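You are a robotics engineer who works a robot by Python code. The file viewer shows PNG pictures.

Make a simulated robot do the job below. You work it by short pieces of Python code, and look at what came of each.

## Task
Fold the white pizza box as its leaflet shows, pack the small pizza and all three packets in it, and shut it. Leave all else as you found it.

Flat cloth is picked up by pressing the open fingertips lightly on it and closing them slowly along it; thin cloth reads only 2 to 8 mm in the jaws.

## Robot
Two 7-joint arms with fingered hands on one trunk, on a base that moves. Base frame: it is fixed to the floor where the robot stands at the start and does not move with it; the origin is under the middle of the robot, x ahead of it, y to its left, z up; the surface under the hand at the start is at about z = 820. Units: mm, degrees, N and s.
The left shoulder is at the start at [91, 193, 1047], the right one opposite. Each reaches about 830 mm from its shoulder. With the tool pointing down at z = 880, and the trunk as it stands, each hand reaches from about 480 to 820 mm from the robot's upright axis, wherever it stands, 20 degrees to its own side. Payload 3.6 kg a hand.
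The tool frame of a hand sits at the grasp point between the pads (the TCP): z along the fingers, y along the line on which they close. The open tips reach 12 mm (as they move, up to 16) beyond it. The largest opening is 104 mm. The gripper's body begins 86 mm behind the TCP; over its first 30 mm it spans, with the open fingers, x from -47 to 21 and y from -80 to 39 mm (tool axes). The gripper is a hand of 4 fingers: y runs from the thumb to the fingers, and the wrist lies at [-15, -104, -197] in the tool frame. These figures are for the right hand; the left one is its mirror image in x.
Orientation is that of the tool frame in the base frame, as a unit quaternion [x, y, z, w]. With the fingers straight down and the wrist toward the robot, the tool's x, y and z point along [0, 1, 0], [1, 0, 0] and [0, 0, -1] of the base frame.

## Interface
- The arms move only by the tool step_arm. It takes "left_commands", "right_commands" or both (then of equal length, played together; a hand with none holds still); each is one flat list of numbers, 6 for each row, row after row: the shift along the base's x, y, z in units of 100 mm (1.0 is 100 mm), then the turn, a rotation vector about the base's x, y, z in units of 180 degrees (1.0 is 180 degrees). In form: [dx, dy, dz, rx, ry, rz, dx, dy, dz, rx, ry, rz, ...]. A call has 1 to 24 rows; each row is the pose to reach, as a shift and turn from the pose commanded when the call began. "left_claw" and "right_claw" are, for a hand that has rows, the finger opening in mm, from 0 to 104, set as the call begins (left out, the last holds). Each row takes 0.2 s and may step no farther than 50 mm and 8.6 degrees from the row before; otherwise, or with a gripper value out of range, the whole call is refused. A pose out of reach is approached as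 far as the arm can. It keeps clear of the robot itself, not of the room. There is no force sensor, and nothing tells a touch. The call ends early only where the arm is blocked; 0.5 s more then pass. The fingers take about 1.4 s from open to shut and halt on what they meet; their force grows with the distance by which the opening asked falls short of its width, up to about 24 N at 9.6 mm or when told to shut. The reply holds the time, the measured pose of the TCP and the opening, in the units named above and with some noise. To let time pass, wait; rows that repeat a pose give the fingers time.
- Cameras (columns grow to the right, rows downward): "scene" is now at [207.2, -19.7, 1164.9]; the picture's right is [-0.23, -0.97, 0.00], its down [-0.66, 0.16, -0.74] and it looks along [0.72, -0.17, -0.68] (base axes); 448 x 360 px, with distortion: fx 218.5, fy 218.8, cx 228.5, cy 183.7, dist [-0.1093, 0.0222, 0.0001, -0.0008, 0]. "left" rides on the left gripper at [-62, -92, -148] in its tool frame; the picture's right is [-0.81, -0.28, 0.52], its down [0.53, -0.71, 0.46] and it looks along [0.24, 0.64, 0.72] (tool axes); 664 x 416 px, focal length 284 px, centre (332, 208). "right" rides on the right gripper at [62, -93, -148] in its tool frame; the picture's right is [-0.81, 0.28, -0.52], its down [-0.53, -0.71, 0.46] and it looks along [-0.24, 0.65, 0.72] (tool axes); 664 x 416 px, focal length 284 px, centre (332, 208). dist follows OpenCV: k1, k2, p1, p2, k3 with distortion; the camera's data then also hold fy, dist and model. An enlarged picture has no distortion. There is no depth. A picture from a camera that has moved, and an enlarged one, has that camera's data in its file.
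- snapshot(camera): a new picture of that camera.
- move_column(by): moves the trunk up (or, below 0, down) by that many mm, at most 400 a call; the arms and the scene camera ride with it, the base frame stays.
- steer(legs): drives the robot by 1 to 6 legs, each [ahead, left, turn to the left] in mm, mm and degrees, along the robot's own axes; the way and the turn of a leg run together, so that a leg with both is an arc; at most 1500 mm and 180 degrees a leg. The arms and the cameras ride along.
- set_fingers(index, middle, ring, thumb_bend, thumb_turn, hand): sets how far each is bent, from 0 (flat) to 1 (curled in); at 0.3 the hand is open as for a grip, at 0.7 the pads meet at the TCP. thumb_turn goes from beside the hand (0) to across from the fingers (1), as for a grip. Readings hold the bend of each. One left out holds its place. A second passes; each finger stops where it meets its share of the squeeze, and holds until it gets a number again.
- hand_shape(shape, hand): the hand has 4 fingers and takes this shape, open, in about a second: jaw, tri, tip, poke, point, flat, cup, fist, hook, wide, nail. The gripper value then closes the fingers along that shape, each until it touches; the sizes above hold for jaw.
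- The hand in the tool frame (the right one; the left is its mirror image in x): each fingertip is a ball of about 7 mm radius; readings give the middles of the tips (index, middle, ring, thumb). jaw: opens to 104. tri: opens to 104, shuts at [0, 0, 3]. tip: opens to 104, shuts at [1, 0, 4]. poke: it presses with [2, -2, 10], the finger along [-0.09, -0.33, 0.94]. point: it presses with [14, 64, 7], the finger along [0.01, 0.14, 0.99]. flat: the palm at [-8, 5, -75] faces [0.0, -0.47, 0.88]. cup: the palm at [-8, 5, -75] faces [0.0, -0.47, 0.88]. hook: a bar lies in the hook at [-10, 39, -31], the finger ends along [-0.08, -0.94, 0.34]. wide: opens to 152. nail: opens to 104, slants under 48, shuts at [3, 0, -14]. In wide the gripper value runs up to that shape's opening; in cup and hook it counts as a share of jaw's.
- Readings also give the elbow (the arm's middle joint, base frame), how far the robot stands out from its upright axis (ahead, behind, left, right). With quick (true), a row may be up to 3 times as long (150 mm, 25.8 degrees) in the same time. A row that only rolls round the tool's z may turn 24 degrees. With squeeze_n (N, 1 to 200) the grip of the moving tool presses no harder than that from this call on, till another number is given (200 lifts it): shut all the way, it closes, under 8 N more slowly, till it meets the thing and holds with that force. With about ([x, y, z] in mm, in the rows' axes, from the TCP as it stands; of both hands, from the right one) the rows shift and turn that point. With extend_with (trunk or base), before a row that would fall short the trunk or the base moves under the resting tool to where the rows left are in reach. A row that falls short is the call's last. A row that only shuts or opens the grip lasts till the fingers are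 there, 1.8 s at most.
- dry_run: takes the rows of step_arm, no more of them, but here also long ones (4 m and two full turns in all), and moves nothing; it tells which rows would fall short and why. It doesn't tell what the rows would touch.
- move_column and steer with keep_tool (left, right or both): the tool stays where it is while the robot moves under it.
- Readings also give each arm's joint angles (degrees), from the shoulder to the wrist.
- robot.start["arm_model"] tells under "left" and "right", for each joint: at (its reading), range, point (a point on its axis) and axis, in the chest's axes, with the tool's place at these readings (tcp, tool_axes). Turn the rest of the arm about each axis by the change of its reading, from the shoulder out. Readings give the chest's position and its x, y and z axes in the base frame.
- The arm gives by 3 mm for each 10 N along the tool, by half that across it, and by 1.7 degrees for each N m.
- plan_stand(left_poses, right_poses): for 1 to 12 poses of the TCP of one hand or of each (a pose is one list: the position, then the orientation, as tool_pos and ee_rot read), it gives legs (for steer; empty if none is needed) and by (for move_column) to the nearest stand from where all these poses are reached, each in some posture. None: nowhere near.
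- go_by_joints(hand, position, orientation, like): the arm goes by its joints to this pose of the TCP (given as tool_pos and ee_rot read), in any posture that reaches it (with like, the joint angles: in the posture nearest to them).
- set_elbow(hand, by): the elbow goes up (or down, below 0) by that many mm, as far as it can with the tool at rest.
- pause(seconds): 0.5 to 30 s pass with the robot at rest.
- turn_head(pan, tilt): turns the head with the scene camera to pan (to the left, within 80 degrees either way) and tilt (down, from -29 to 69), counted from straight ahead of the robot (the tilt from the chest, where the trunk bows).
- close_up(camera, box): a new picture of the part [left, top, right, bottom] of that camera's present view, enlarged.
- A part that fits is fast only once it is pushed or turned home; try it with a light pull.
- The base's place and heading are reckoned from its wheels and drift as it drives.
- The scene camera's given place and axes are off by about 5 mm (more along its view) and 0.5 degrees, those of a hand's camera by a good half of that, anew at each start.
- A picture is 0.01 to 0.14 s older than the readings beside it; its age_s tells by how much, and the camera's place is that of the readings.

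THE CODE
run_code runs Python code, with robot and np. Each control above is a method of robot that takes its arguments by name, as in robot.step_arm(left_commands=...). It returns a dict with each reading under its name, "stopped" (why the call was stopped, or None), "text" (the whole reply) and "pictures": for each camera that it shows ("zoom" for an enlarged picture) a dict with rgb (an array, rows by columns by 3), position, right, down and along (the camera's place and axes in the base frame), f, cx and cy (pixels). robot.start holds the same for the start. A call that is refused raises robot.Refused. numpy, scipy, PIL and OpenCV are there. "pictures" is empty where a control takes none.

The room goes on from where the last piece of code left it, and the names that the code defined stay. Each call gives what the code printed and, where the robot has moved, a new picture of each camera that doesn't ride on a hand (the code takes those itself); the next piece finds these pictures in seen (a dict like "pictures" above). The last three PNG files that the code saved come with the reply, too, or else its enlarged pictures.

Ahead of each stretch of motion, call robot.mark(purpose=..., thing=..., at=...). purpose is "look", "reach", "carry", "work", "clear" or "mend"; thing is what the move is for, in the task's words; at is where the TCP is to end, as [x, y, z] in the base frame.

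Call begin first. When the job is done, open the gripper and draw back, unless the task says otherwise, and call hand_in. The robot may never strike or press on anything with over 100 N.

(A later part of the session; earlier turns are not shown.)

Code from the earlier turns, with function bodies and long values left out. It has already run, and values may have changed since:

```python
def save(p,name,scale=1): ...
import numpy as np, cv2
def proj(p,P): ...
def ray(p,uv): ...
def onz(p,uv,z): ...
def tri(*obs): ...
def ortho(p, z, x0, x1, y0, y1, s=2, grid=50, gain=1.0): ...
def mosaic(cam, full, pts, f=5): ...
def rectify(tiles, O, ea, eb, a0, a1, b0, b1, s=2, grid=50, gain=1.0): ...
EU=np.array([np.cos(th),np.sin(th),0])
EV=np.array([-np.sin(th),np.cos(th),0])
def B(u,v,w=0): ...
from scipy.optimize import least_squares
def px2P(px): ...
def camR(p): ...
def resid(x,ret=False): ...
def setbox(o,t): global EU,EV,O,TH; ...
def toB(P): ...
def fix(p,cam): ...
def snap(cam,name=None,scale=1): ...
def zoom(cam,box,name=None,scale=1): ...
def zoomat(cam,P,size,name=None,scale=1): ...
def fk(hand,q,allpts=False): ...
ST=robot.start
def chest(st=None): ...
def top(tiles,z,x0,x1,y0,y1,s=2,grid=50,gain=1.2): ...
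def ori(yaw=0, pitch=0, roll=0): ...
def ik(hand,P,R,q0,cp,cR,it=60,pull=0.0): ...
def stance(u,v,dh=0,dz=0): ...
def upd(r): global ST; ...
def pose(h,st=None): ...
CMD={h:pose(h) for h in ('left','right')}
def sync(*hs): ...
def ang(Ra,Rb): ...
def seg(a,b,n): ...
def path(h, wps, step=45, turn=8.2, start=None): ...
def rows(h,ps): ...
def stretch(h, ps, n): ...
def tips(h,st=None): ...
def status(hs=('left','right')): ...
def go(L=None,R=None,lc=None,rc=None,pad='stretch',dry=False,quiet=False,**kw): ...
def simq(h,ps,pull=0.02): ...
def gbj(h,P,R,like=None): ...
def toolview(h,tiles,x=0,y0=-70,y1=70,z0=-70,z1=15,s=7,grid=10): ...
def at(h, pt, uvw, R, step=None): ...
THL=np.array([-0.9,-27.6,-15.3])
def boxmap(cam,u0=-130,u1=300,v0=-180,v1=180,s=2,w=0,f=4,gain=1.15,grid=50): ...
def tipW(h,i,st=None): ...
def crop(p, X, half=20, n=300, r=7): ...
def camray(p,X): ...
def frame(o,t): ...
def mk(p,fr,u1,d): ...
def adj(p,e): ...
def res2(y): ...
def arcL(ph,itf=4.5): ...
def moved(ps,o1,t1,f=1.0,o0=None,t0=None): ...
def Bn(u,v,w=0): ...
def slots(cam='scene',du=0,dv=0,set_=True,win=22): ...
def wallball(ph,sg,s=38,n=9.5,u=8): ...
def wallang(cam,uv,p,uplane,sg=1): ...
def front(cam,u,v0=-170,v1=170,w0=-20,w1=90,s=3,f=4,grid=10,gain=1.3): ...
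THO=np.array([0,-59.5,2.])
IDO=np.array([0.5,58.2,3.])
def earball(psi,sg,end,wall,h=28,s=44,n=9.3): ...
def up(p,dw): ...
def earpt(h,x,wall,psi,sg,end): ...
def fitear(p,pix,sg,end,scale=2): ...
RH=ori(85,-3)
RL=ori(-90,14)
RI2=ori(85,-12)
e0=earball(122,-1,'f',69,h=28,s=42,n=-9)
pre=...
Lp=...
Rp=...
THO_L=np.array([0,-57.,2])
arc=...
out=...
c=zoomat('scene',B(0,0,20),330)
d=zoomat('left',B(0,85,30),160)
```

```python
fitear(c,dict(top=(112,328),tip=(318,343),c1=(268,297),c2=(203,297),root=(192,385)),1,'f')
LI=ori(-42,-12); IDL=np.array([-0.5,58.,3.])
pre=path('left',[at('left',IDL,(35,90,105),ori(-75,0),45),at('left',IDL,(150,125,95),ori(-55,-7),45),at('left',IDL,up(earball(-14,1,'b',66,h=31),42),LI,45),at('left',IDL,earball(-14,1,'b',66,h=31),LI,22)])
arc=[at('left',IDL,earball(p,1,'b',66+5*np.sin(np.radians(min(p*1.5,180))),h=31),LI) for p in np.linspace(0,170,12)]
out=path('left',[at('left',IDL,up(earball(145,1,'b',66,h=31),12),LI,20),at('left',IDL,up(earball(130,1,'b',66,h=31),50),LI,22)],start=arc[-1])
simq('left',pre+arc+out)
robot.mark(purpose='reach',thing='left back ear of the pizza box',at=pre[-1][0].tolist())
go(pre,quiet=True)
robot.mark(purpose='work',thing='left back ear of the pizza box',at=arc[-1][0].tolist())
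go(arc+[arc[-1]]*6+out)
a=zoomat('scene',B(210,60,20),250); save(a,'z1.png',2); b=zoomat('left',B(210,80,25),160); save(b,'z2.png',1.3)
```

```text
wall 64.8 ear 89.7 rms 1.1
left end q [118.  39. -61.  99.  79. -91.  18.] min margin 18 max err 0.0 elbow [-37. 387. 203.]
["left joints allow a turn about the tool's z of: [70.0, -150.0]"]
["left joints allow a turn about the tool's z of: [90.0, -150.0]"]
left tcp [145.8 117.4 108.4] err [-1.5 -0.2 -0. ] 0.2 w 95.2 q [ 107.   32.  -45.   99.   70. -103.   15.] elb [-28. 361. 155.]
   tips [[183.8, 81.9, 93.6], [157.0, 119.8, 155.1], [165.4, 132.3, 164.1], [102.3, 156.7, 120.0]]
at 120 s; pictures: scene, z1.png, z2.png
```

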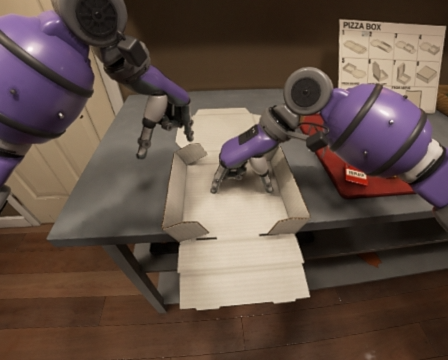

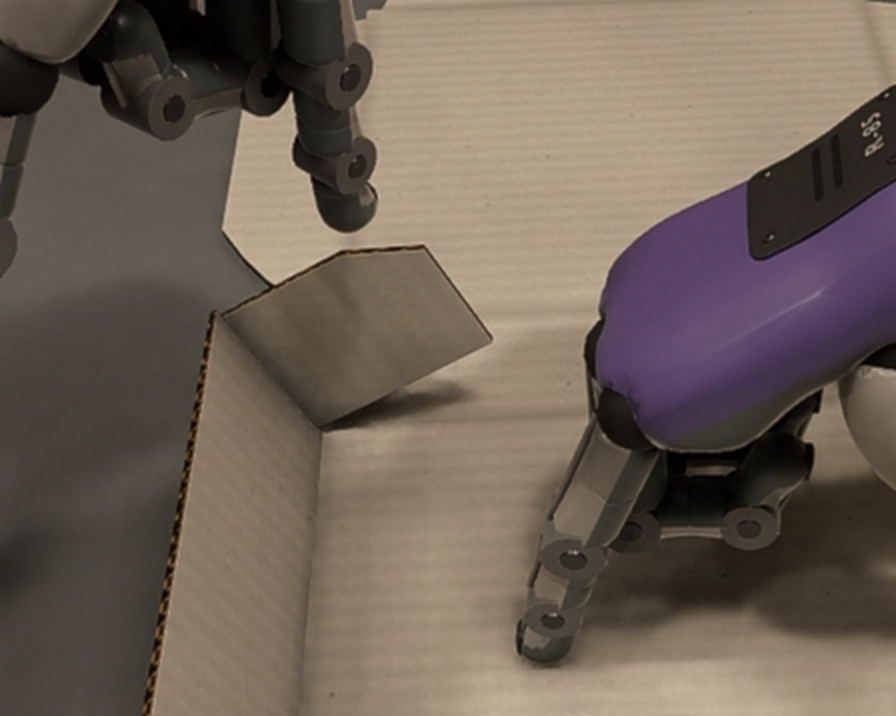

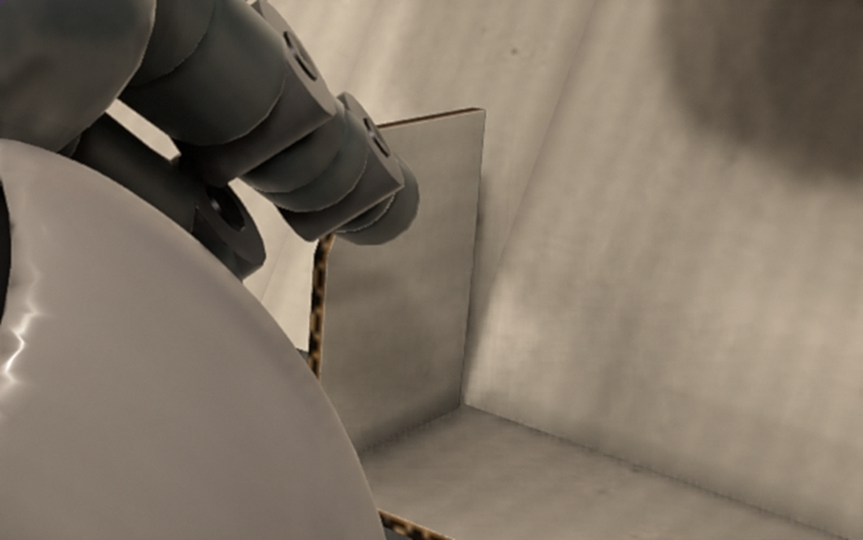

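```python
fitear(a,dict(top=(214,313),tip=(493,340),c1=(424,248),c2=(340,252),root=(325,428)),1,'b')
rx,ry,rh=ST['robot x, y, heading']; print(toB([rx,ry,0]),rh-TH)
IDJ=np.array([0,32.,8.])
tests=[('left',at('left',THL,(-100,0,-12),ori(-40,30))),('left',at('left',THL,(-100,0,-12),ori(-55,30))),('left',at('left',THL,(-10,0,100),ori(-40,30))),('left',at('left',THL,(50,0,60),ori(-40,15))),
 ('left',at('left',IDJ,(15,0,100),ori(-25,30))),('left',at('left',IDJ,(42,0,64),ori(-15,20))),('left',(B(3,0,30),ori(0,0))),('left',(B(3,0,30),ori(-10,-15))),('left',(B(3,56,30),ori(0,0))),
 ('right',(B(140,-19,7),ori(85,-3))),('right',(B(130,-30,7),ori(55,-3))),('right',(B(3,-56,30),ori(0,0)))]
cp0,cR0=chest()
for back,lat in ((100,0),(140,0),(140,-40),(180,-40)):
    cp=cp0-back*EU+lat*EV; print(back,lat)
    for h,(P,R) in tests:
        q,e,m,el=ik(h,P,R,[100,35,-50,100,80,-80,-10],cp,cR0,pull=0.1)
        print('  ',h,toB(P).round(0),q.round(0),round(e,1),round(m),toB(el).round(0))
```

```text
wall 65.3 ear 84.1 rms 2.6
[-413.28   44.14 -821.95] -3.967072052102065
100 0
   left [-75. -20. -11.] [ 61.  34. -56. 141.   3. -66.  41.] 0.0 3 [-262.  372.  -13.]
   left [-81. -25. -11.] [ 63.  39. -51. 137.  25. -52.  26.] 0.0 7 [-260.  396.    5.]
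   left [ 15. -20. 101.] [ 91.  34. -53. 130.  30. -69.  43.] 0.0 14 [-163.  366.   84.]
   left [ 74. -19.  52.] [ 99.  29. -59. 108.  44. -68.  33.] 0.0 36 [-137.  340.  112.]
   left [-14.  13.  91.] [ 91.  34. -59. 140.  16. -88.  59.] 0.0 4 [-164.  367.   84.]
   left [10.  8. 61.] [102.  30. -69. 130.  22. -95.  70.] 0.0 14 [-134.  341.  120.]
   left [ 3.  0. 30.] [122.  23. -86. 115.  51. -96.  92.] 0.0 19 [-103.  304.  208.]
   left [ 3.  0. 30.] [123.  23. -83. 103.  68. -90.  73.] 0.0 25 [-103.  305.  216.]
   left [ 3. 56. 30.] [119.  34. -83. 122.  50. -96.  88.] 0.0 19 [-123.  358.  198.]
   right [140. -19.   7.] [114.   9. -59.  41.  90. -83. -62.] 0.0 32 [-128. -199.  178.]
   right [130. -30.   7.] [108.  21. -60.  70.  76. -73. -18.] 0.0 42 [-152. -265.  147.]
   right [  3. -56.  30.] [114.  38. -76. 122.  49. -91.  74.] 0.0 22 [-188. -343.  178.]
140 0
   left [-75. -20. -11.] [ 65.  33. -53. 134.   9. -62.  39.] 0.0 10 [-286.  370.   -4.]
   left [-81. -25. -11.] [ 67.  37. -50. 130.  32. -49.  21.] 0.0 14 [-284.  390.   11.]
   left [ 15. -20. 101.] [ 91.  32. -51. 121.  33. -64.  37.] 0.0 23 [-198.  358.   86.]
   left [ 74. -19.  52.] [100.  26. -57.  98.  47. -65.  26.] 0.0 46 [-169.  325.  116.]
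   left [-14.  13.  91.] [ 91.  34. -56. 133.  18. -81.  55.] 0.0 11 [-204.  366.   82.]
   left [10.  8. 61.] [100.  29. -65. 122.  22. -89.  64.] 0.0 22 [-175.  337.  113.]
   left [ 3.  0. 30.] [118.  22. -81. 106.  48. -94.  83.] 0.0 21 [-143.  299.  192.]
   left [ 3.  0. 30.] [121.  21. -80.  94.  67. -89.  65.] 0.0 26 [-141.  293.  208.]
   left [ 3. 56. 30.] [116.  32. -78. 113.  48. -94.  80.] 0.0 21 [-161.  351.  184.]
   right [140. -19.   7.] [123.  -7. -54.   2.  87. -83. -83.] 23.8 0 [-164. -114.  230.]
   right [130. -30.   7.] [111.  13. -58.  52.  77. -72. -28.] 0.0 36 [-176. -225.  162.]
   right [  3. -56.  30.] [112.  35. -73. 112.  48. -89.  68.] 0.0 26 [-220. -329.  170.]
140 -40
   left [-75. -20. -11.] [ 61.  41. -48. 137.  14. -57.  38.] 0.0 7 [-308.  368.    9.]
   left [-81. -25. -11.] [ 64.  45. -45. 132.  38. -44.  18.] 0.0 12 [-304.  386.   28.]
   left [ 15. -20. 101.] [ 89.  39. -47. 124.  38. -61.  34.] 0.0 20 [-218.  352.   87.]
   left [ 74. -19.  52.] [ 98.  32. -55. 101.  51. -64.  23.] 0.0 43 [-183.  315.  113.]
   left [-14.  13.  91.] [ 87.  42. -51. 136.  22. -77.  53.] 0.0 8 [-228.  364.   86.]
   left [10.  8. 61.] [ 98.  36. -62. 126.  25. -87.  62.] 0.0 18 [-193.  334.  112.]
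   left [ 3.  0. 30.] [117.  29. -79. 111.  48. -94.  81.] 0.0 21 [-155.  297.  187.]
   left [ 3.  0. 30.] [120.  28. -79.  98.  67. -89.  62.] 0.0 26 [-151.  289.  205.]
   left [ 3. 56. 30.] [113.  39. -75. 117.  48. -92.  76.] 0.0 23 [-180.  345.  178.]
   right [140. -19.   7.] [123. -11. -54.   2.  86. -81. -79.] 28.4 0 [-167. -134.  229.]
   right [130. -30.   7.] [112.   9. -60.  50.  75. -71. -25.] 0.0 32 [-170. -238.  166.]
   right [  3. -56.  30.] [114.  28. -76. 110.  48. -90.  72.] 0.0 25 [-200. -338.  176.]
180 -40
   left [-75. -20. -11.] [ 65.  39. -47. 129.  19. -53.  34.] 0.0 15 [-331.  360.   14.]
   left [-81. -25. -11.] [ 68.  43. -45. 124.  45. -42.  11.] 0.0 20 [-326.  374.   30.]
   left [ 15. -20. 101.] [ 90.  36. -47. 114.  41. -58.  28.] 0.0 30 [-248.  339.   89.]
   left [ 74. -19.  52.] [100.  28. -54.  90.  53. -62.  15.] 0.0 51 [-212.  295.  118.]
   left [-14.  13.  91.] [ 88.  39. -50. 127.  24. -72.  48.] 0.0 17 [-261.  355.   84.]
   left [10.  8. 61.] [ 97.  34. -59. 117.  25. -82.  56.] 0.0 27 [-229.  324.  108.]
   left [ 3.  0. 30.] [114.  27. -75. 102.  46. -91.  73.] 0.0 24 [-193.  285.  176.]
   left [ 3.  0. 30.] [119.  24. -77.  87.  65. -88.  55.] 0.0 27 [-186.  271.  199.]
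   left [ 3. 56. 30.] [112.  36. -72. 107.  47. -90.  69.] 0.0 25 [-214.  332.  169.]
   right [140. -19.   7.] [122. -11. -55.   2.  85. -80. -80.] 72.4 0 [-207. -135.  226.]
   right [130. -30.   7.] [122.  -9. -55.   7.  79. -67. -49.] 7.0 5 [-205. -145.  222.]
   right [  3. -56.  30.] [113.  25. -73. 100.  46. -88.  65.] 0.0 27 [-234. -322.  168.]
at 120 s; pictures: none, as the robot has not moved
```

```python
robot.mark(purpose='clear',thing='pizza box',at=B(175,-30,85).tolist())
go(path('left',[(B(110,110,115),ori(-38,8),45)]),path('right',[(B(114,-19,60),ori(82,-2),30),(B(175,-28,85),ori(65,0),40)]),lc=40,rc=40)
rx,ry,rh=ST['robot x, y, heading']
def drive(tg,head,**kw):
    rx,ry,rh=ST['robot x, y, heading']; a=np.radians(rh); d=np.array([[np.cos(a),np.sin(a)],[-np.sin(a),np.cos(a)]])@(np.array(tg[:2])-[rx,ry]); t=np.radians(head-rh)
    V=np.eye(2) if abs(t)<1e-4 else np.array([[np.sin(t)/t,-(1-np.cos(t))/t],[(1-np.cos(t))/t,np.sin(t)/t]]); al=np.linalg.solve(V,d)
    r=upd(robot.steer(legs=[[float(al[0]),float(al[1]),float(np.degrees(t))]],**kw)); sync(); print(al,toB(ST['robot x, y, heading'][:2]+[0])[:2],ST['robot x, y, heading'][2]-TH); return r
robot.mark(purpose='reach',thing='front wall of the pizza box',at=B(-75,-10,-11).tolist())
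drive(B(-545,30),TH)
status()
boxmap('scene',u1=520).save('oa.png')
```

```text
["left joints allow a turn about the tool's z of: [200.0, -160.0]", "right joints allow a turn about the tool's z of: [180.0, -70.0]"]
left tcp [110.9 109.2 115.8] err [ 0.9 -0.8  0.8] 0.4 w 40.7 q [ 94.  43. -36. 124.  63. -90.  27.] elb [-74. 409. 120.]
   tips [[128.4, 92.2, 133.3], [109.1, 122.3, 162.0], [114.3, 137.1, 169.8], [86.4, 126.1, 126.9]]
right tcp [175.9 -28.4  83.1] err [ 0.9 -0.4 -1.9] 0.1 w 40.7 q [114.  30. -62.  85.  89. -76. -18.] elb [ -60. -306.  182.]
   tips [[186.3, -3.1, 97.6], [182.6, -36.0, 129.9], [196.0, -45.2, 138.0], [162.9, -53.2, 98.1]]
[-131.18  -18.7 ] [-545.07   31.13] -0.16707205210206766
left tcp [-28.1 129.8 115.6] err [0. 0. 0.] 0.0 w 40.8 q [ 94.  43. -36. 124.  63. -90.  27.] elb [-235.  421.  116.]
   tips [[-9.5, 114.1, 133.2], [-30.9, 142.8, 161.8], [-26.7, 158.0, 169.5], [-53.7, 145.0, 126.6]]
right tcp [46.7 -3.7 84.3] err [0. 0. 0.] 0.0 w 40.7 q [114.  29. -62.  85.  89. -76. -18.] elb [-172. -295.  182.]
   tips [[55.4, 22.2, 98.8], [53.9, -10.9, 131.0], [67.9, -19.1, 139.2], [35.5, -29.4, 99.3]]
at 124 s; pictures: scene, oa.png
```

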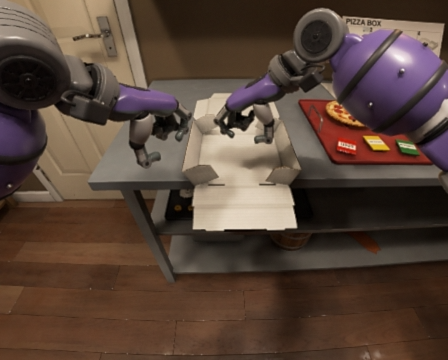

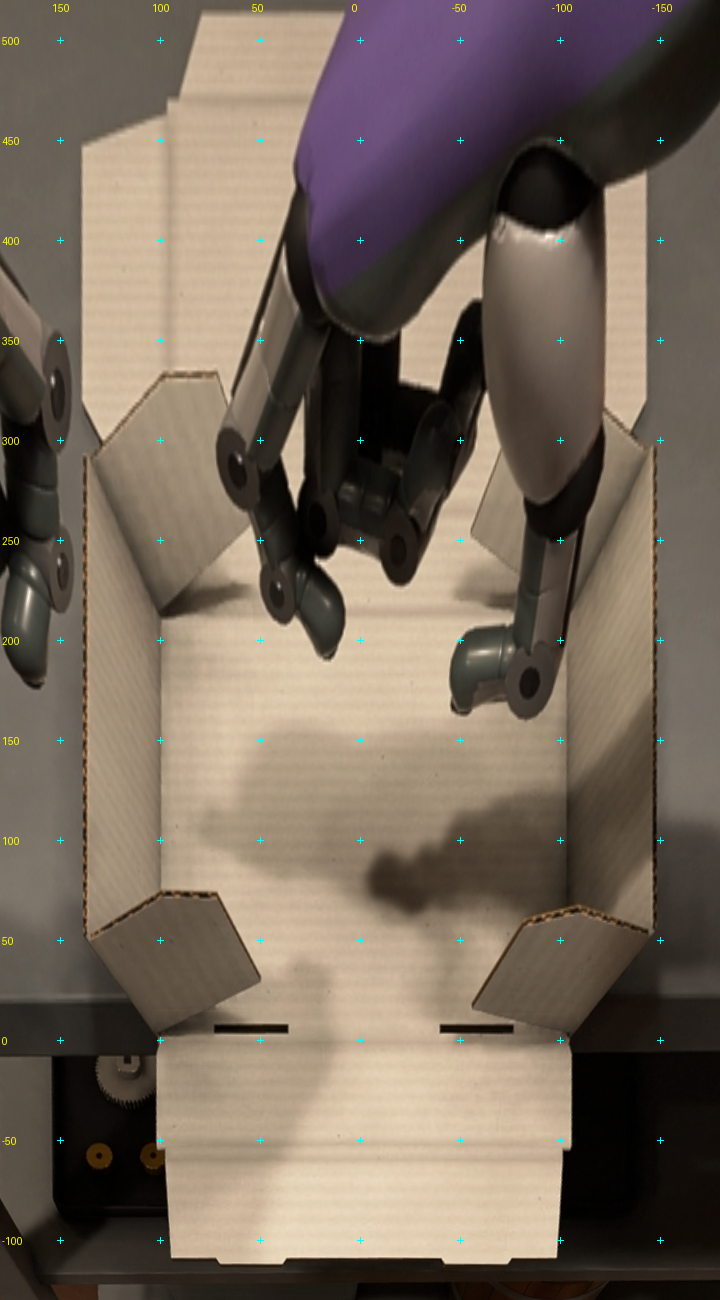

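```python
slots()
RL=ori(-35,32); RH=ori(52,0)
Lp=path('left',[at('left',THL,(-110,70,70),ori(-36,22),40),at('left',THL,(-128,3,12),RL,40),at('left',THL,(-124,2,-14),RL,14),at('left',THL,(-99,0,-14),RL,13)])
Rp=path('right',[(B(140,-25,35),RH,35),(B(142,-25,-2),RH,19),(B(142,-25,-15),RH,5)])
simq('left',Lp); simq('right',Rp)
go(Lp,Rp,pad='hold')
zoomat('scene',B(-50,0,20),330,'z1.png',2); snap('left','l.png',1.3)
```

```text
slots [None, (np.float64(5.557911172796668), np.float64(-58.881037473976406))]
left end q [ 66.  32. -58. 135.   2. -63.  44.] min margin 0 max err 4.3 elbow [-295.  365.   -8.]
right end q [109.  22. -65.  61.  79. -63. -20.] min margin 41 max err 0.0 elbow [-162. -256.  150.]
["left joints allow a turn about the tool's z of: [320.0, -100.0]", "right joints allow a turn about the tool's z of: [120.0, -30.0]"]
left tcp [-72.2 -15.3 -11. ] err [0.5 2.  1.4] 0.3 w 40.8 q [ 64.  31. -56. 135.   2. -62.  42.] elb [-306.  361.  -16.]
   tips [[-61.4, -25.8, 15.0], [-89.6, 8.3, 27.1], [-87.5, 25.0, 32.0], [-99.1, 1.3, -13.2]]
right tcp [140.8 -25.6  -6.6] err [-1.2 -0.6  8.4] 0.5 w 40.2 q [110.  22. -65.  61.  80. -63. -20.] elb [-160. -257.  155.]
   tips [[155.0, -4.6, 8.7], [145.5, -34.7, 40.2], [156.4, -46.6, 48.3], [122.6, -47.1, 8.3]]
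at 127 s; pictures: scene, z1.png, l.png
```

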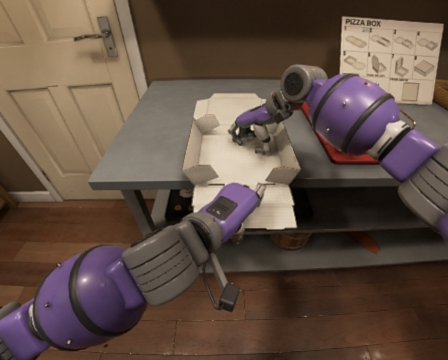

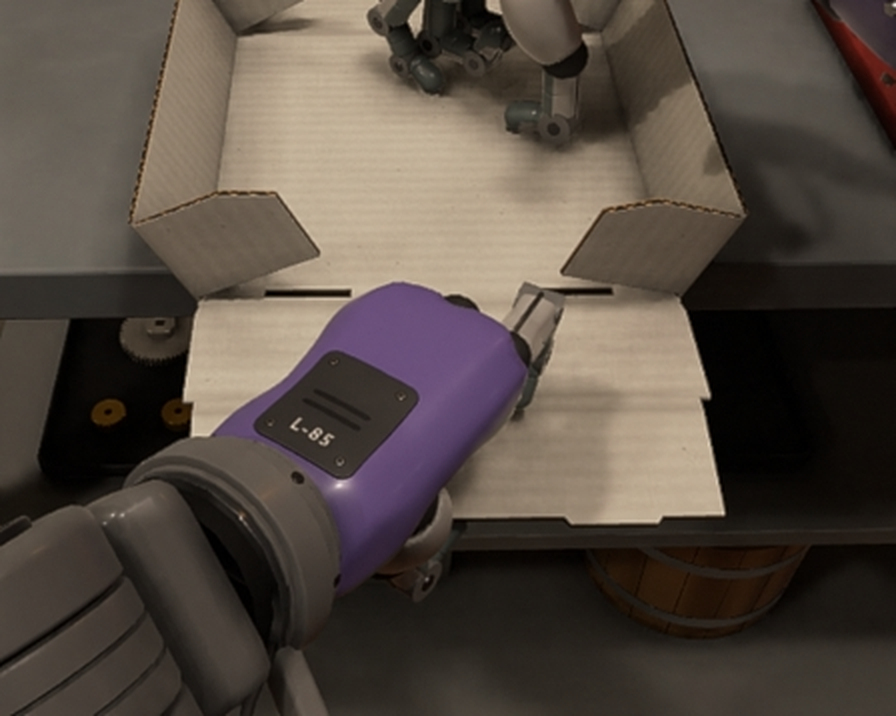

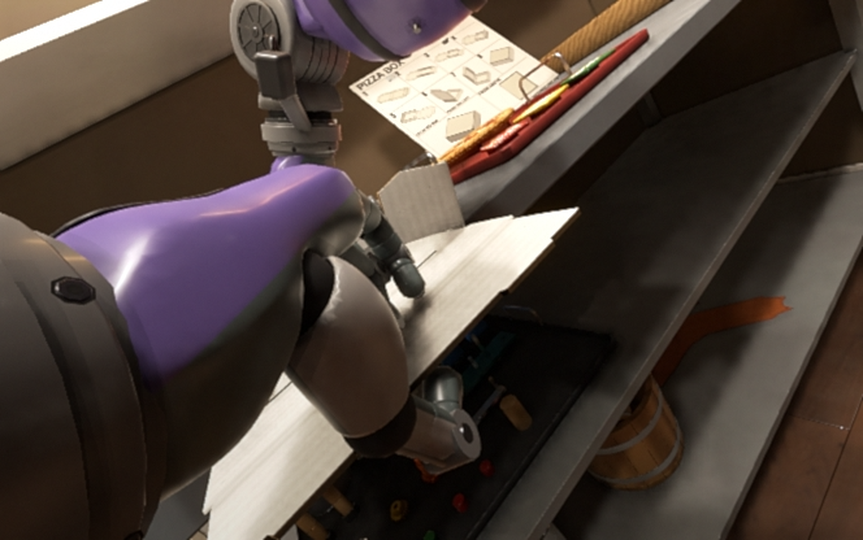

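```python
setbox(B(0,-2.2),TH)
def chain(al,thb,thc):
    d=lambda p: np.array([-np.cos(np.radians(p)),np.sin(np.radians(p))])
    A=np.array([-0.5,-1.25]); Bp=A+51.8*d(al); C=Bp+6.5*d(al+thb); return A,Bp,C,d(al+thb+thc)
def fball(al,th,s=40,n=9.3,v=2):
    A,Bp,C,d=chain(al,th/2,th/2); X=C+s*d+n*np.array([-d[1],d[0]]); return (X[0],v,X[1])
sched=[(2,6),(9,14),(20,18),(32,18),(44,18),(56,19),(68,20),(80,22),(90,25)]
print([np.round(fball(*s),0).tolist() for s in sched])
Lp=[at('left',THL,fball(*s),RL) for s in sched]
robot.mark(purpose='work',thing='front wall of the pizza box',at=Lp[-1][0].tolist())
go(Lp); status(['right'])
a=zoomat('scene',B(0,0,50),380); b=snap('left'); c=snap('right'); save(a,'z1.png',2); save(b,'l.png',1.3); save(c,'r.png',1.3)
```

```text
[[-100.0, 2.0, -3.0], [-98.0, 2.0, 16.0], [-92.0, 2.0, 37.0], [-82.0, 2.0, 55.0], [-69.0, 2.0, 71.0], [-51.0, 2.0, 84.0], [-32.0, 2.0, 93.0], [-10.0, 2.0, 97.0], [9.0, 2.0, 97.0]]
["left joints allow a turn about the tool's z of: [210.0, -90.0]"]
left tcp [ 33.8 -14.8  99. ] err [-2.   0.6  0.3] 0.3 w 40.7 q [ 86.  24. -46. 118.  27. -66.  33.] elb [-215.  332.   54.]
   tips [[44.7, -25.3, 125.0], [16.6, 8.8, 137.2], [18.8, 25.5, 142.1], [6.3, 0.4, 97.2]]
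right tcp [140.8 -23.4  -6.1] err [-1.2 -0.6  8.9] 0.8 w 39.6 q [110.  22. -65.  62.  80. -63. -20.] elb [-164. -254.  156.]
   tips [[155.6, -2.8, 9.1], [145.3, -32.6, 40.6], [156.2, -44.6, 48.8], [122.7, -44.1, 8.4]]
at 129 s; pictures: scene, z1.png, l.png, r.png
```

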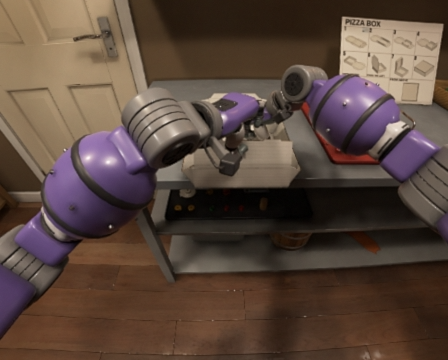

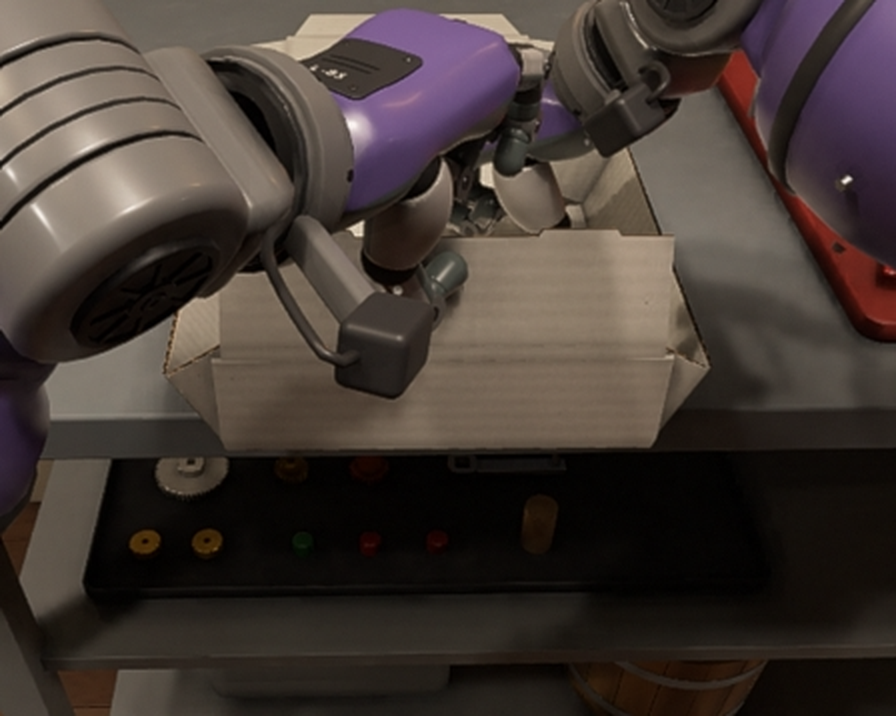

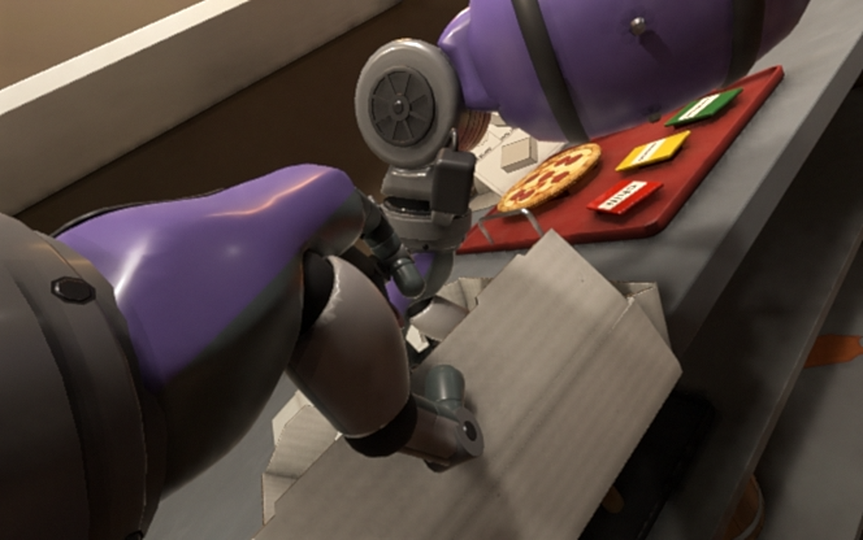

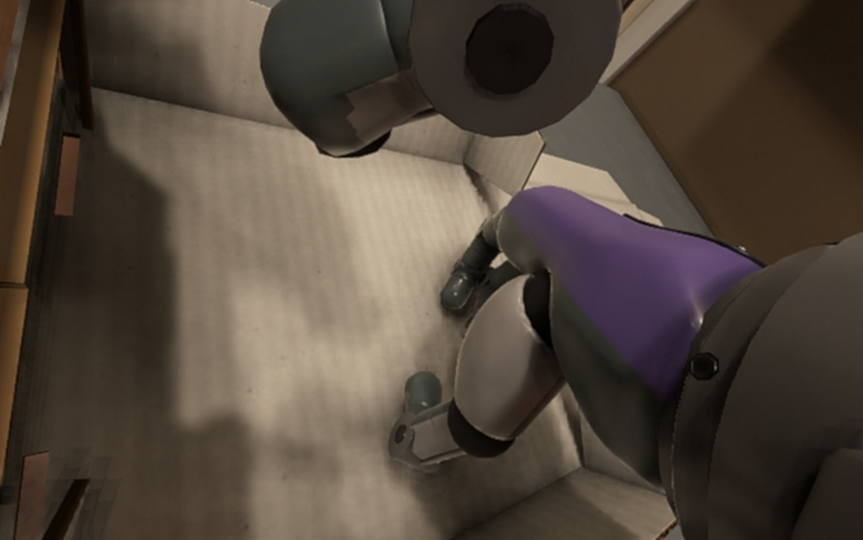

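```python
def fwpt(k,sg,al,tb,tc):
    A,Bp,C,d=chain(al,tb,tc)
    X,v={'A':(A,102.7),'B':(Bp,103.7),'C':(C,98.7),'D':(C+49.5*d,96.5)}[k]
    return B(X[0],sg*v,X[1])
def fitfw(obs):
    def f(z): return np.concatenate([proj(p,fwpt(k[0],1 if k[1]=='L' else -1,z[0],z[1]/2,z[1]/2)+z[2]*EV)-np.array(v)/sc for p,sc,pix in obs for k,v in pix.items()])
    s=least_squares(f,[90,40,0]); print('outer %.1f top %.1f dv %.1f rms %.1f'%(*s.x,np.sqrt(np.mean(s.fun**2)))); return s.x
fitfw([(a,2,dict(BL=(212,360),BR=(672,357),DR=(674,237),AR=(655,447),AL=(222,449))),(b,1.3,dict(DR=(553,230),BR=(632,296),AR=(681,372)))])
fitear(a,dict(top=(710,368)),-1,'f');fitear(a,dict(top=(164,371)),1,'f')
print(toB(c['position']),toB(b['position']))
```

```text
outer 96.8 top 9.2 dv 0.8 rms 1.5
wall 71.0 ear 90.0 rms 0.4
wall 63.7 ear 90.0 rms 1.6
[ 30.61 -58.55 143.52] [-123.14   23.75  175.71]
at 129 s; pictures: none, as the robot has not moved
```

```python
RL=ori(-22,26)
Lp=path('left',[at('left',THL,(4,42,99),RL,22)])+[at('left',THL,fball(*s,s=41.5,v=42),RL) for s in ((98,14),(104,22),(106,36))]
print([toB(P+R@THL).round(0) for P,R in Lp])
go(Lp); status(['right'])
a=zoomat('scene',B(0,0,50),380); b=snap('left'); c=snap('right'); save(a,'z1.png',2); save(b,'l.png',1.3); save(c,'r.png',1.3)
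```

```text
[array([ 7., 15., 98.]), array([ 6., 29., 98.]), array([ 4., 42., 99.]), array([15., 42., 98.]), array([32., 42., 94.]), array([44., 42., 87.])]
["left joints allow a turn about the tool's z of: [200.0, -90.0]"]
left tcp [71.  33.3 86.3] err [-3.   2.3  1.2] 0.3 w 41.0 q [ 89.  24. -46. 113.  23. -76.  37.] elb [-204.  330.   62.]
   tips [[86.4, 24.4, 110.5], [52.9, 50.6, 127.3], [51.7, 67.1, 133.1], [40.7, 41.9, 87.8]]
right tcp [141.3 -22.4  -5.2] err [-0.7  0.4  9.8] 0.8 w 41.3 q [110.  22. -65.  62.  80. -63. -20.] elb [-159. -258.  157.]
   tips [[157.3, -0.3, 9.1], [145.8, -31.6, 41.5], [156.7, -43.6, 49.7], [121.4, -42.8, 9.8]]
at 131 s; pictures: scene, z1.png, l.png, r.png
```

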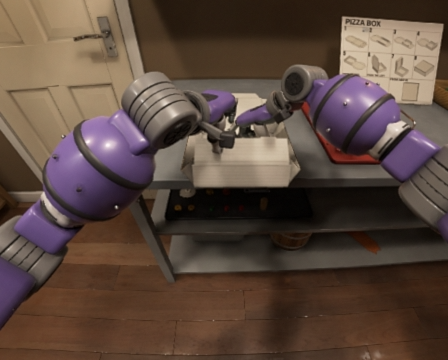

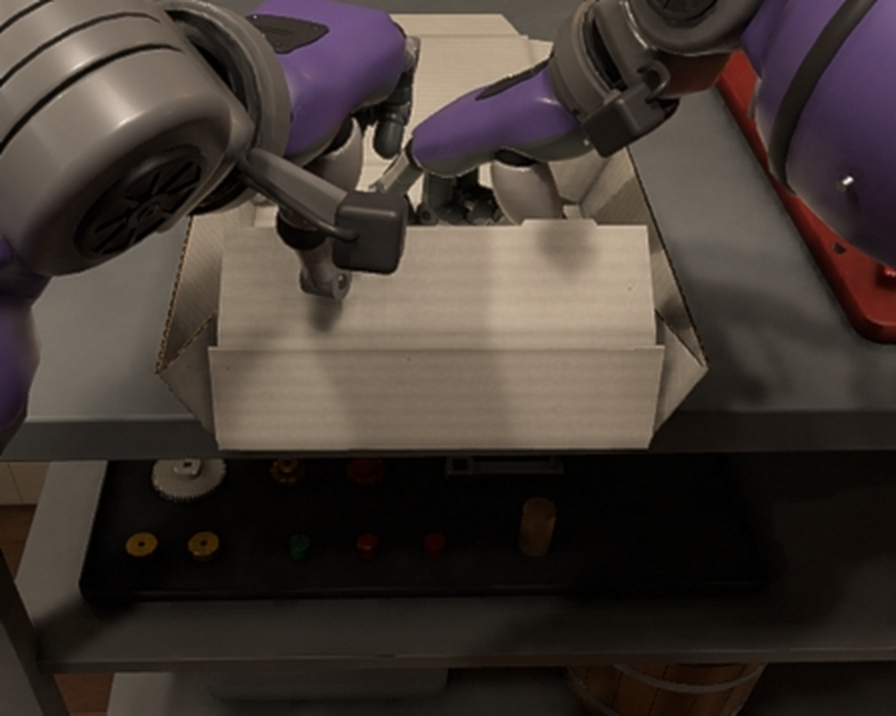

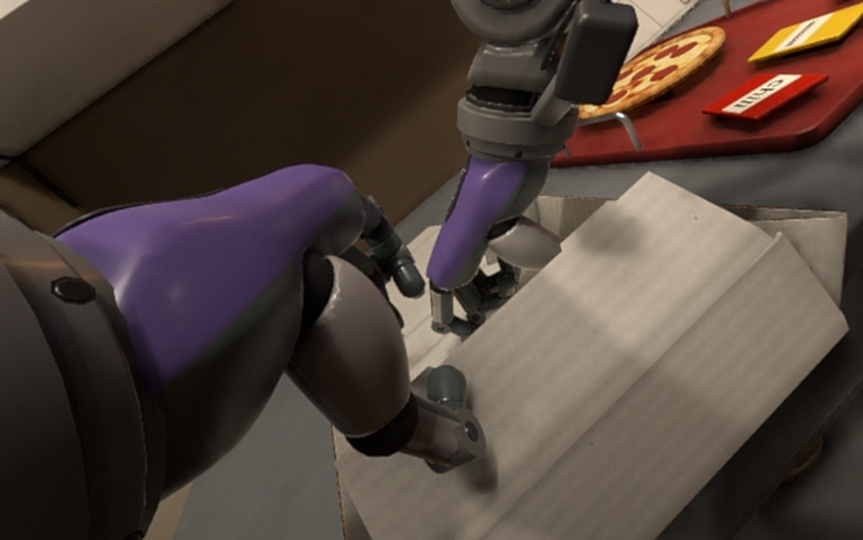

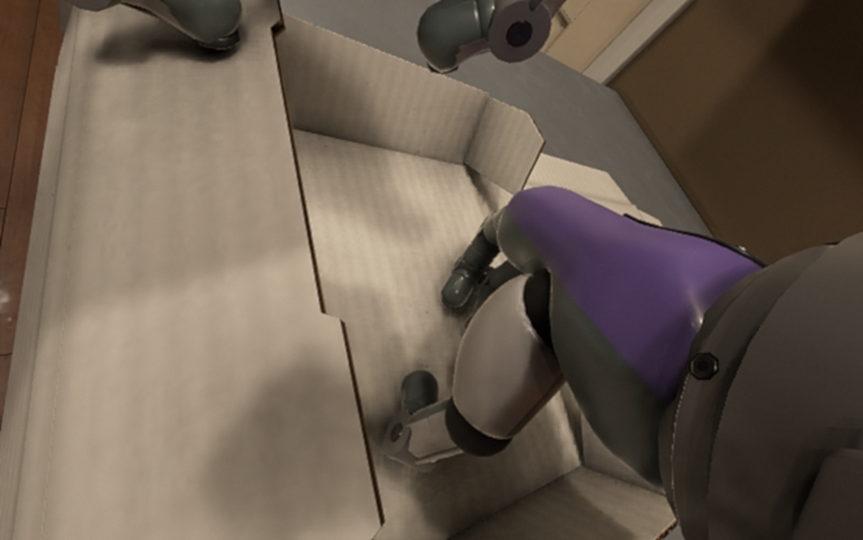

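```python
fitfw([(a,2,dict(BL=(209,348),BR=(663,346),DR=(647,226),AR=(648,445),AL=(219,448))),(b,1.3,dict(DR=(649,172),BR=(781,232),AR=(849,327)))])
```

```text
outer 108.9 top 29.4 dv 2.2 rms 1.3
at 131 s; pictures: none, as the robot has not moved
```

```python
Lp=[at('left',THL,fball(al,th,s=41.5,v=v),ori(yw,pt)) for al,th,v,yw,pt in ((107,46,44,-20,22),(105,60,46,-18,18),(101,76,48,-16,14))]
print([toB(P+R@THL).round(0) for P,R in Lp])
go(Lp); status(['right'])
a=zoomat('scene',B(0,0,50),380); b=snap('left'); c=snap('right'); save(a,'z1.png',2); save(b,'l.png',1.3); save(c,'r.png',1.3)
```

```text
[array([52., 44., 80.]), array([55., 46., 73.]), array([55., 48., 65.])]
["left joints allow a turn about the tool's z of: [130.0, -50.0]"]
left tcp [84.8 42.9 59.6] err [-0.   2.5  2.5] 0.4 w 40.7 q [ 93.  20. -46. 103.  27. -85.  38.] elb [-187.  307.   74.]
   tips [[105.4, 34.6, 79.8], [73.3, 56.0, 104.4], [71.7, 72.0, 111.5], [55.3, 48.0, 67.9]]
right tcp [139.5 -23.   -6.4] err [-2.5 -0.2  8.6] 0.4 w 40.5 q [110.  22. -65.  62.  80. -63. -20.] elb [-165. -252.  153.]
   tips [[153.6, -1.6, 8.8], [143.8, -32.1, 42.5], [154.7, -43.5, 50.4], [121.5, -43.2, 9.3]]
at 132 s; pictures: scene, z1.png, l.png, r.png
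```

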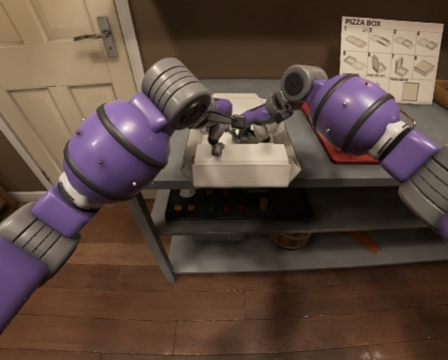

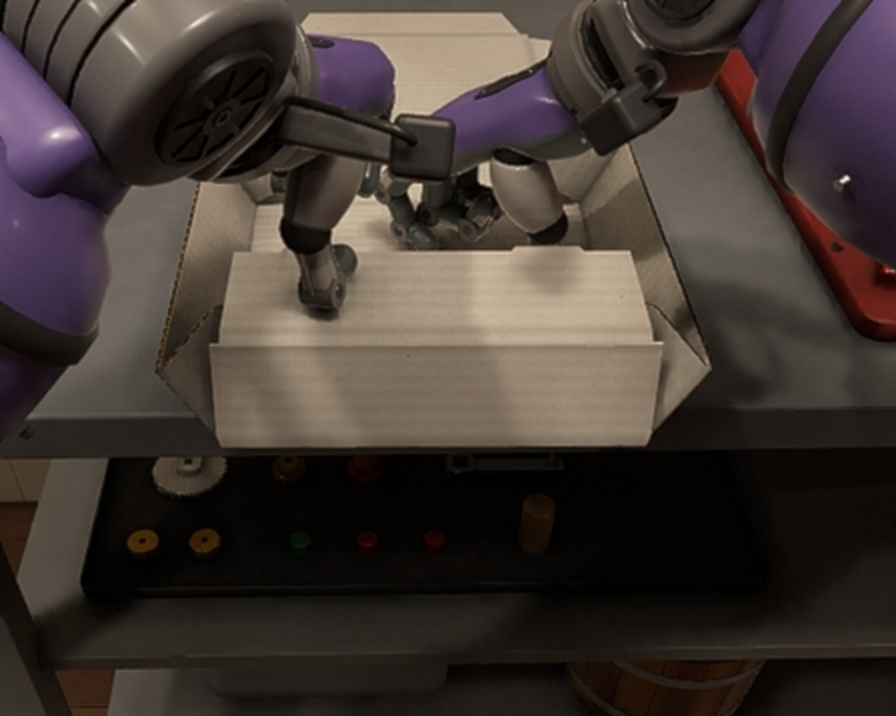

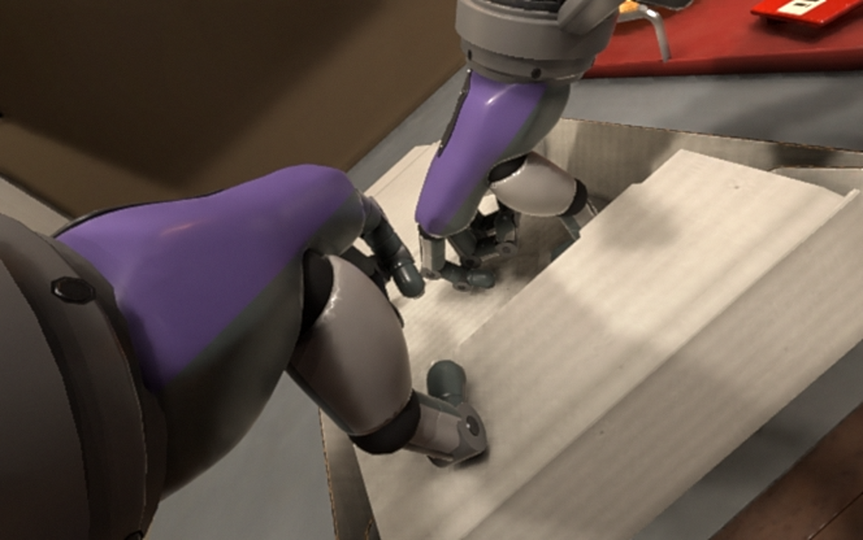

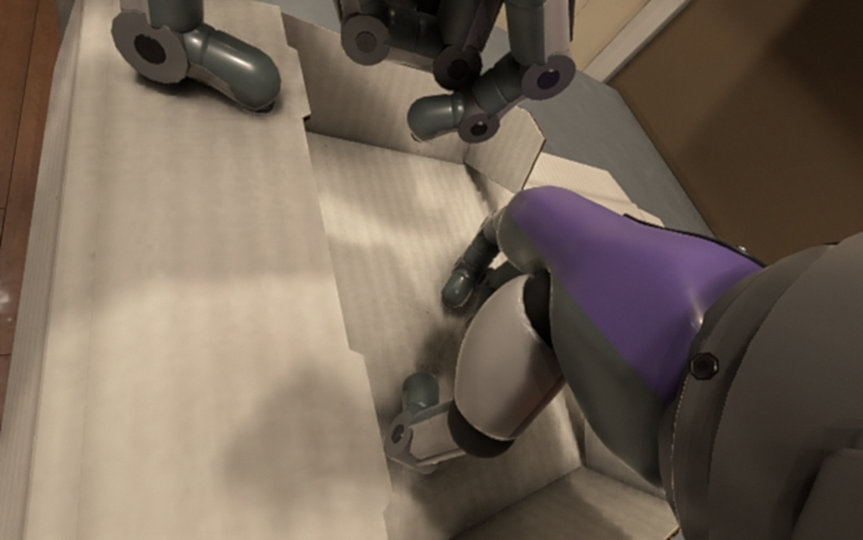

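```python
fitfw([(a,2,dict(BL=(210,344),BR=(663,342),DR=(630,251),DL=(234,252),AR=(648,443),AL=(219,445))),(b,1.3,dict(DR=(680,150),BR=(857,190)))])
```

```text
outer 109.5 top 59.8 dv 2.0 rms 0.8
at 132 s; pictures: none, as the robot has not moved
```

```python
Lp=[at('left',THL,fball(al,th,s=41,v=v),ori(yw,pt)) for al,th,v,yw,pt in ((100,80,51,-19,10),(95,87,54,-23,7),(90,93,57,-27,5),(85,99,60,-31,4),(81,103,62,-35,4))]
print([toB(P+R@THL).round(0) for P,R in Lp])
go(Lp); status(['right'])
a=zoomat('scene',B(0,0,50),380); b=snap('left'); c=snap('right'); save(a,'z1.png',2); save(b,'l.png',1.3); save(c,'r.png',1.3)
```

```text
[array([54., 51., 63.]), array([50., 54., 63.]), array([46., 57., 62.]), array([41., 60., 61.]), array([37., 62., 61.])]
["left joints allow a turn about the tool's z of: [100.0, -150.0]"]
left tcp [62.3 47.7 49.8] err [1.  1.4 2.1] 0.4 w 42.1 q [ 96.  22. -45.  98.  48. -84.  18.] elb [-184.  320.   95.]
   tips [[81.8, 31.2, 65.6], [62.5, 59.1, 96.5], [67.3, 73.9, 104.5], [35.9, 62.1, 62.5]]
right tcp [141.1 -22.3  -8.1] err [-0.9  0.5  6.9] 0.3 w 38.1 q [110.  22. -66.  61.  80. -64. -19.] elb [-163. -255.  156.]
   tips [[154.1, -2.1, 8.1], [145.5, -31.1, 40.9], [156.4, -42.4, 48.8], [123.6, -41.3, 7.7]]
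at 133 s; pictures: scene, z1.png, l.png, r.png
```

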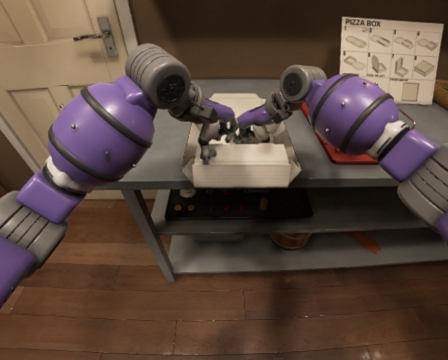

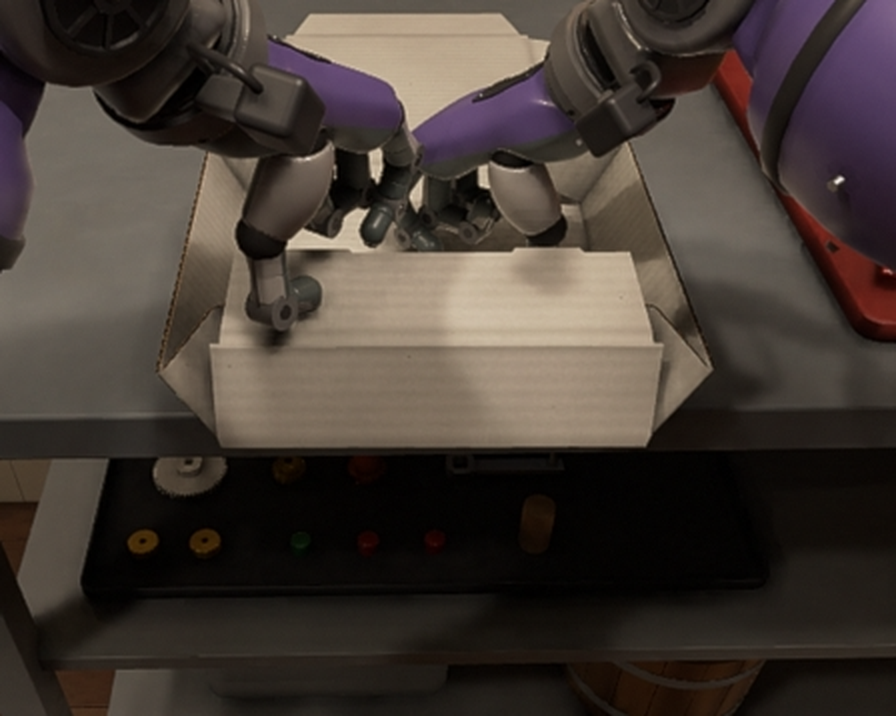

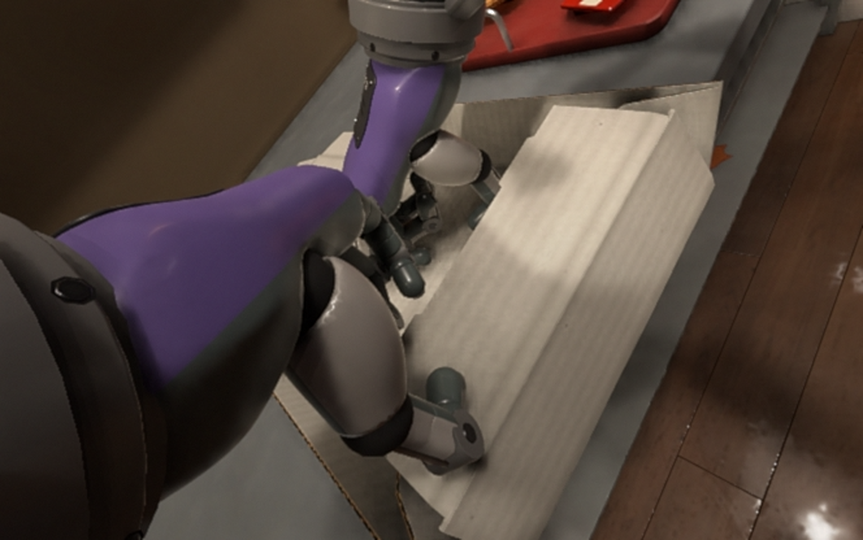

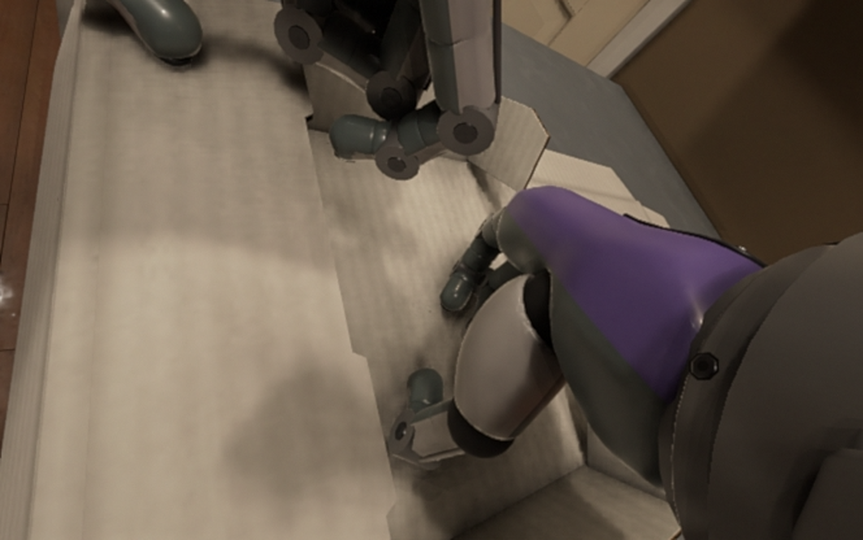

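```python
IDH=np.array([-0.5,27.1,-13.2])
def fedge(al,th,n=7,v=14):
    A,Bp,C,d=chain(al,th/2,th/2); X=C+(49.5+n)*d; return (X[0],v,X[1]-0.5)
Lp=[at('left',IDH,(86,24,63),ori(-43,1)),at('left',IDH,(85,18,62),ori(-51,-2)),at('left',IDH,(83,14,61),ori(-59,-3))]
Lp+=[at('left',IDH,fedge(al,th),ori(-60,pt)) for al,th,pt in ((107,63,-3),(101,70,-3.5),(95,77,-4),(89,84,-4.5),(84,90,-5))]
print([(toB(P+R@IDH).round(0).tolist(),toB(P+R@THL).round(0).tolist()) for P,R in Lp])
go(Lp); status(['right'])
a=zoomat('scene',B(0,0,50),380); b=snap('left'); c=snap('right'); save(a,'z1.png',2); save(b,'l.png',1.3); save(c,'r.png',1.3)
```

```text
[([86.0, 24.0, 63.0], [46.0, 61.0, 64.0]), ([85.0, 18.0, 62.0], [50.0, 60.0, 66.0]), ([83.0, 14.0, 61.0], [55.0, 61.0, 66.0]), ([75.0, 14.0, 62.0], [48.0, 61.0, 67.0]), ([70.0, 14.0, 62.0], [42.0, 61.0, 68.0]), ([64.0, 14.0, 62.0], [37.0, 61.0, 68.0]), ([59.0, 14.0, 62.0], [31.0, 61.0, 68.0]), ([54.0, 14.0, 61.0], [27.0, 61.0, 68.0])]
["left joints allow a turn about the tool's z of: [70.0, -110.0]"]
left tcp [41.2 41.4 54.2] err [0.5 2.8 4.3] 0.6 w 37.3 q [102.  18. -46.  86.  66. -90.  -8.] elb [-164.  303.  124.]
   tips [[54.7, 17.5, 66.0], [49.6, 44.0, 107.5], [62.7, 55.3, 115.8], [28.6, 60.3, 73.7]]
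right tcp [141.2 -22.2  -8.1] err [-0.8  0.6  6.9] 0.4 w 38.0 q [110.  22. -66.  61.  80. -64. -19.] elb [-163. -255.  156.]
   tips [[154.1, -2.0, 8.2], [145.4, -30.7, 39.9], [156.4, -42.4, 48.8], [123.6, -41.2, 7.6]]
at 135 s; pictures: scene, z1.png, l.png, r.png
```

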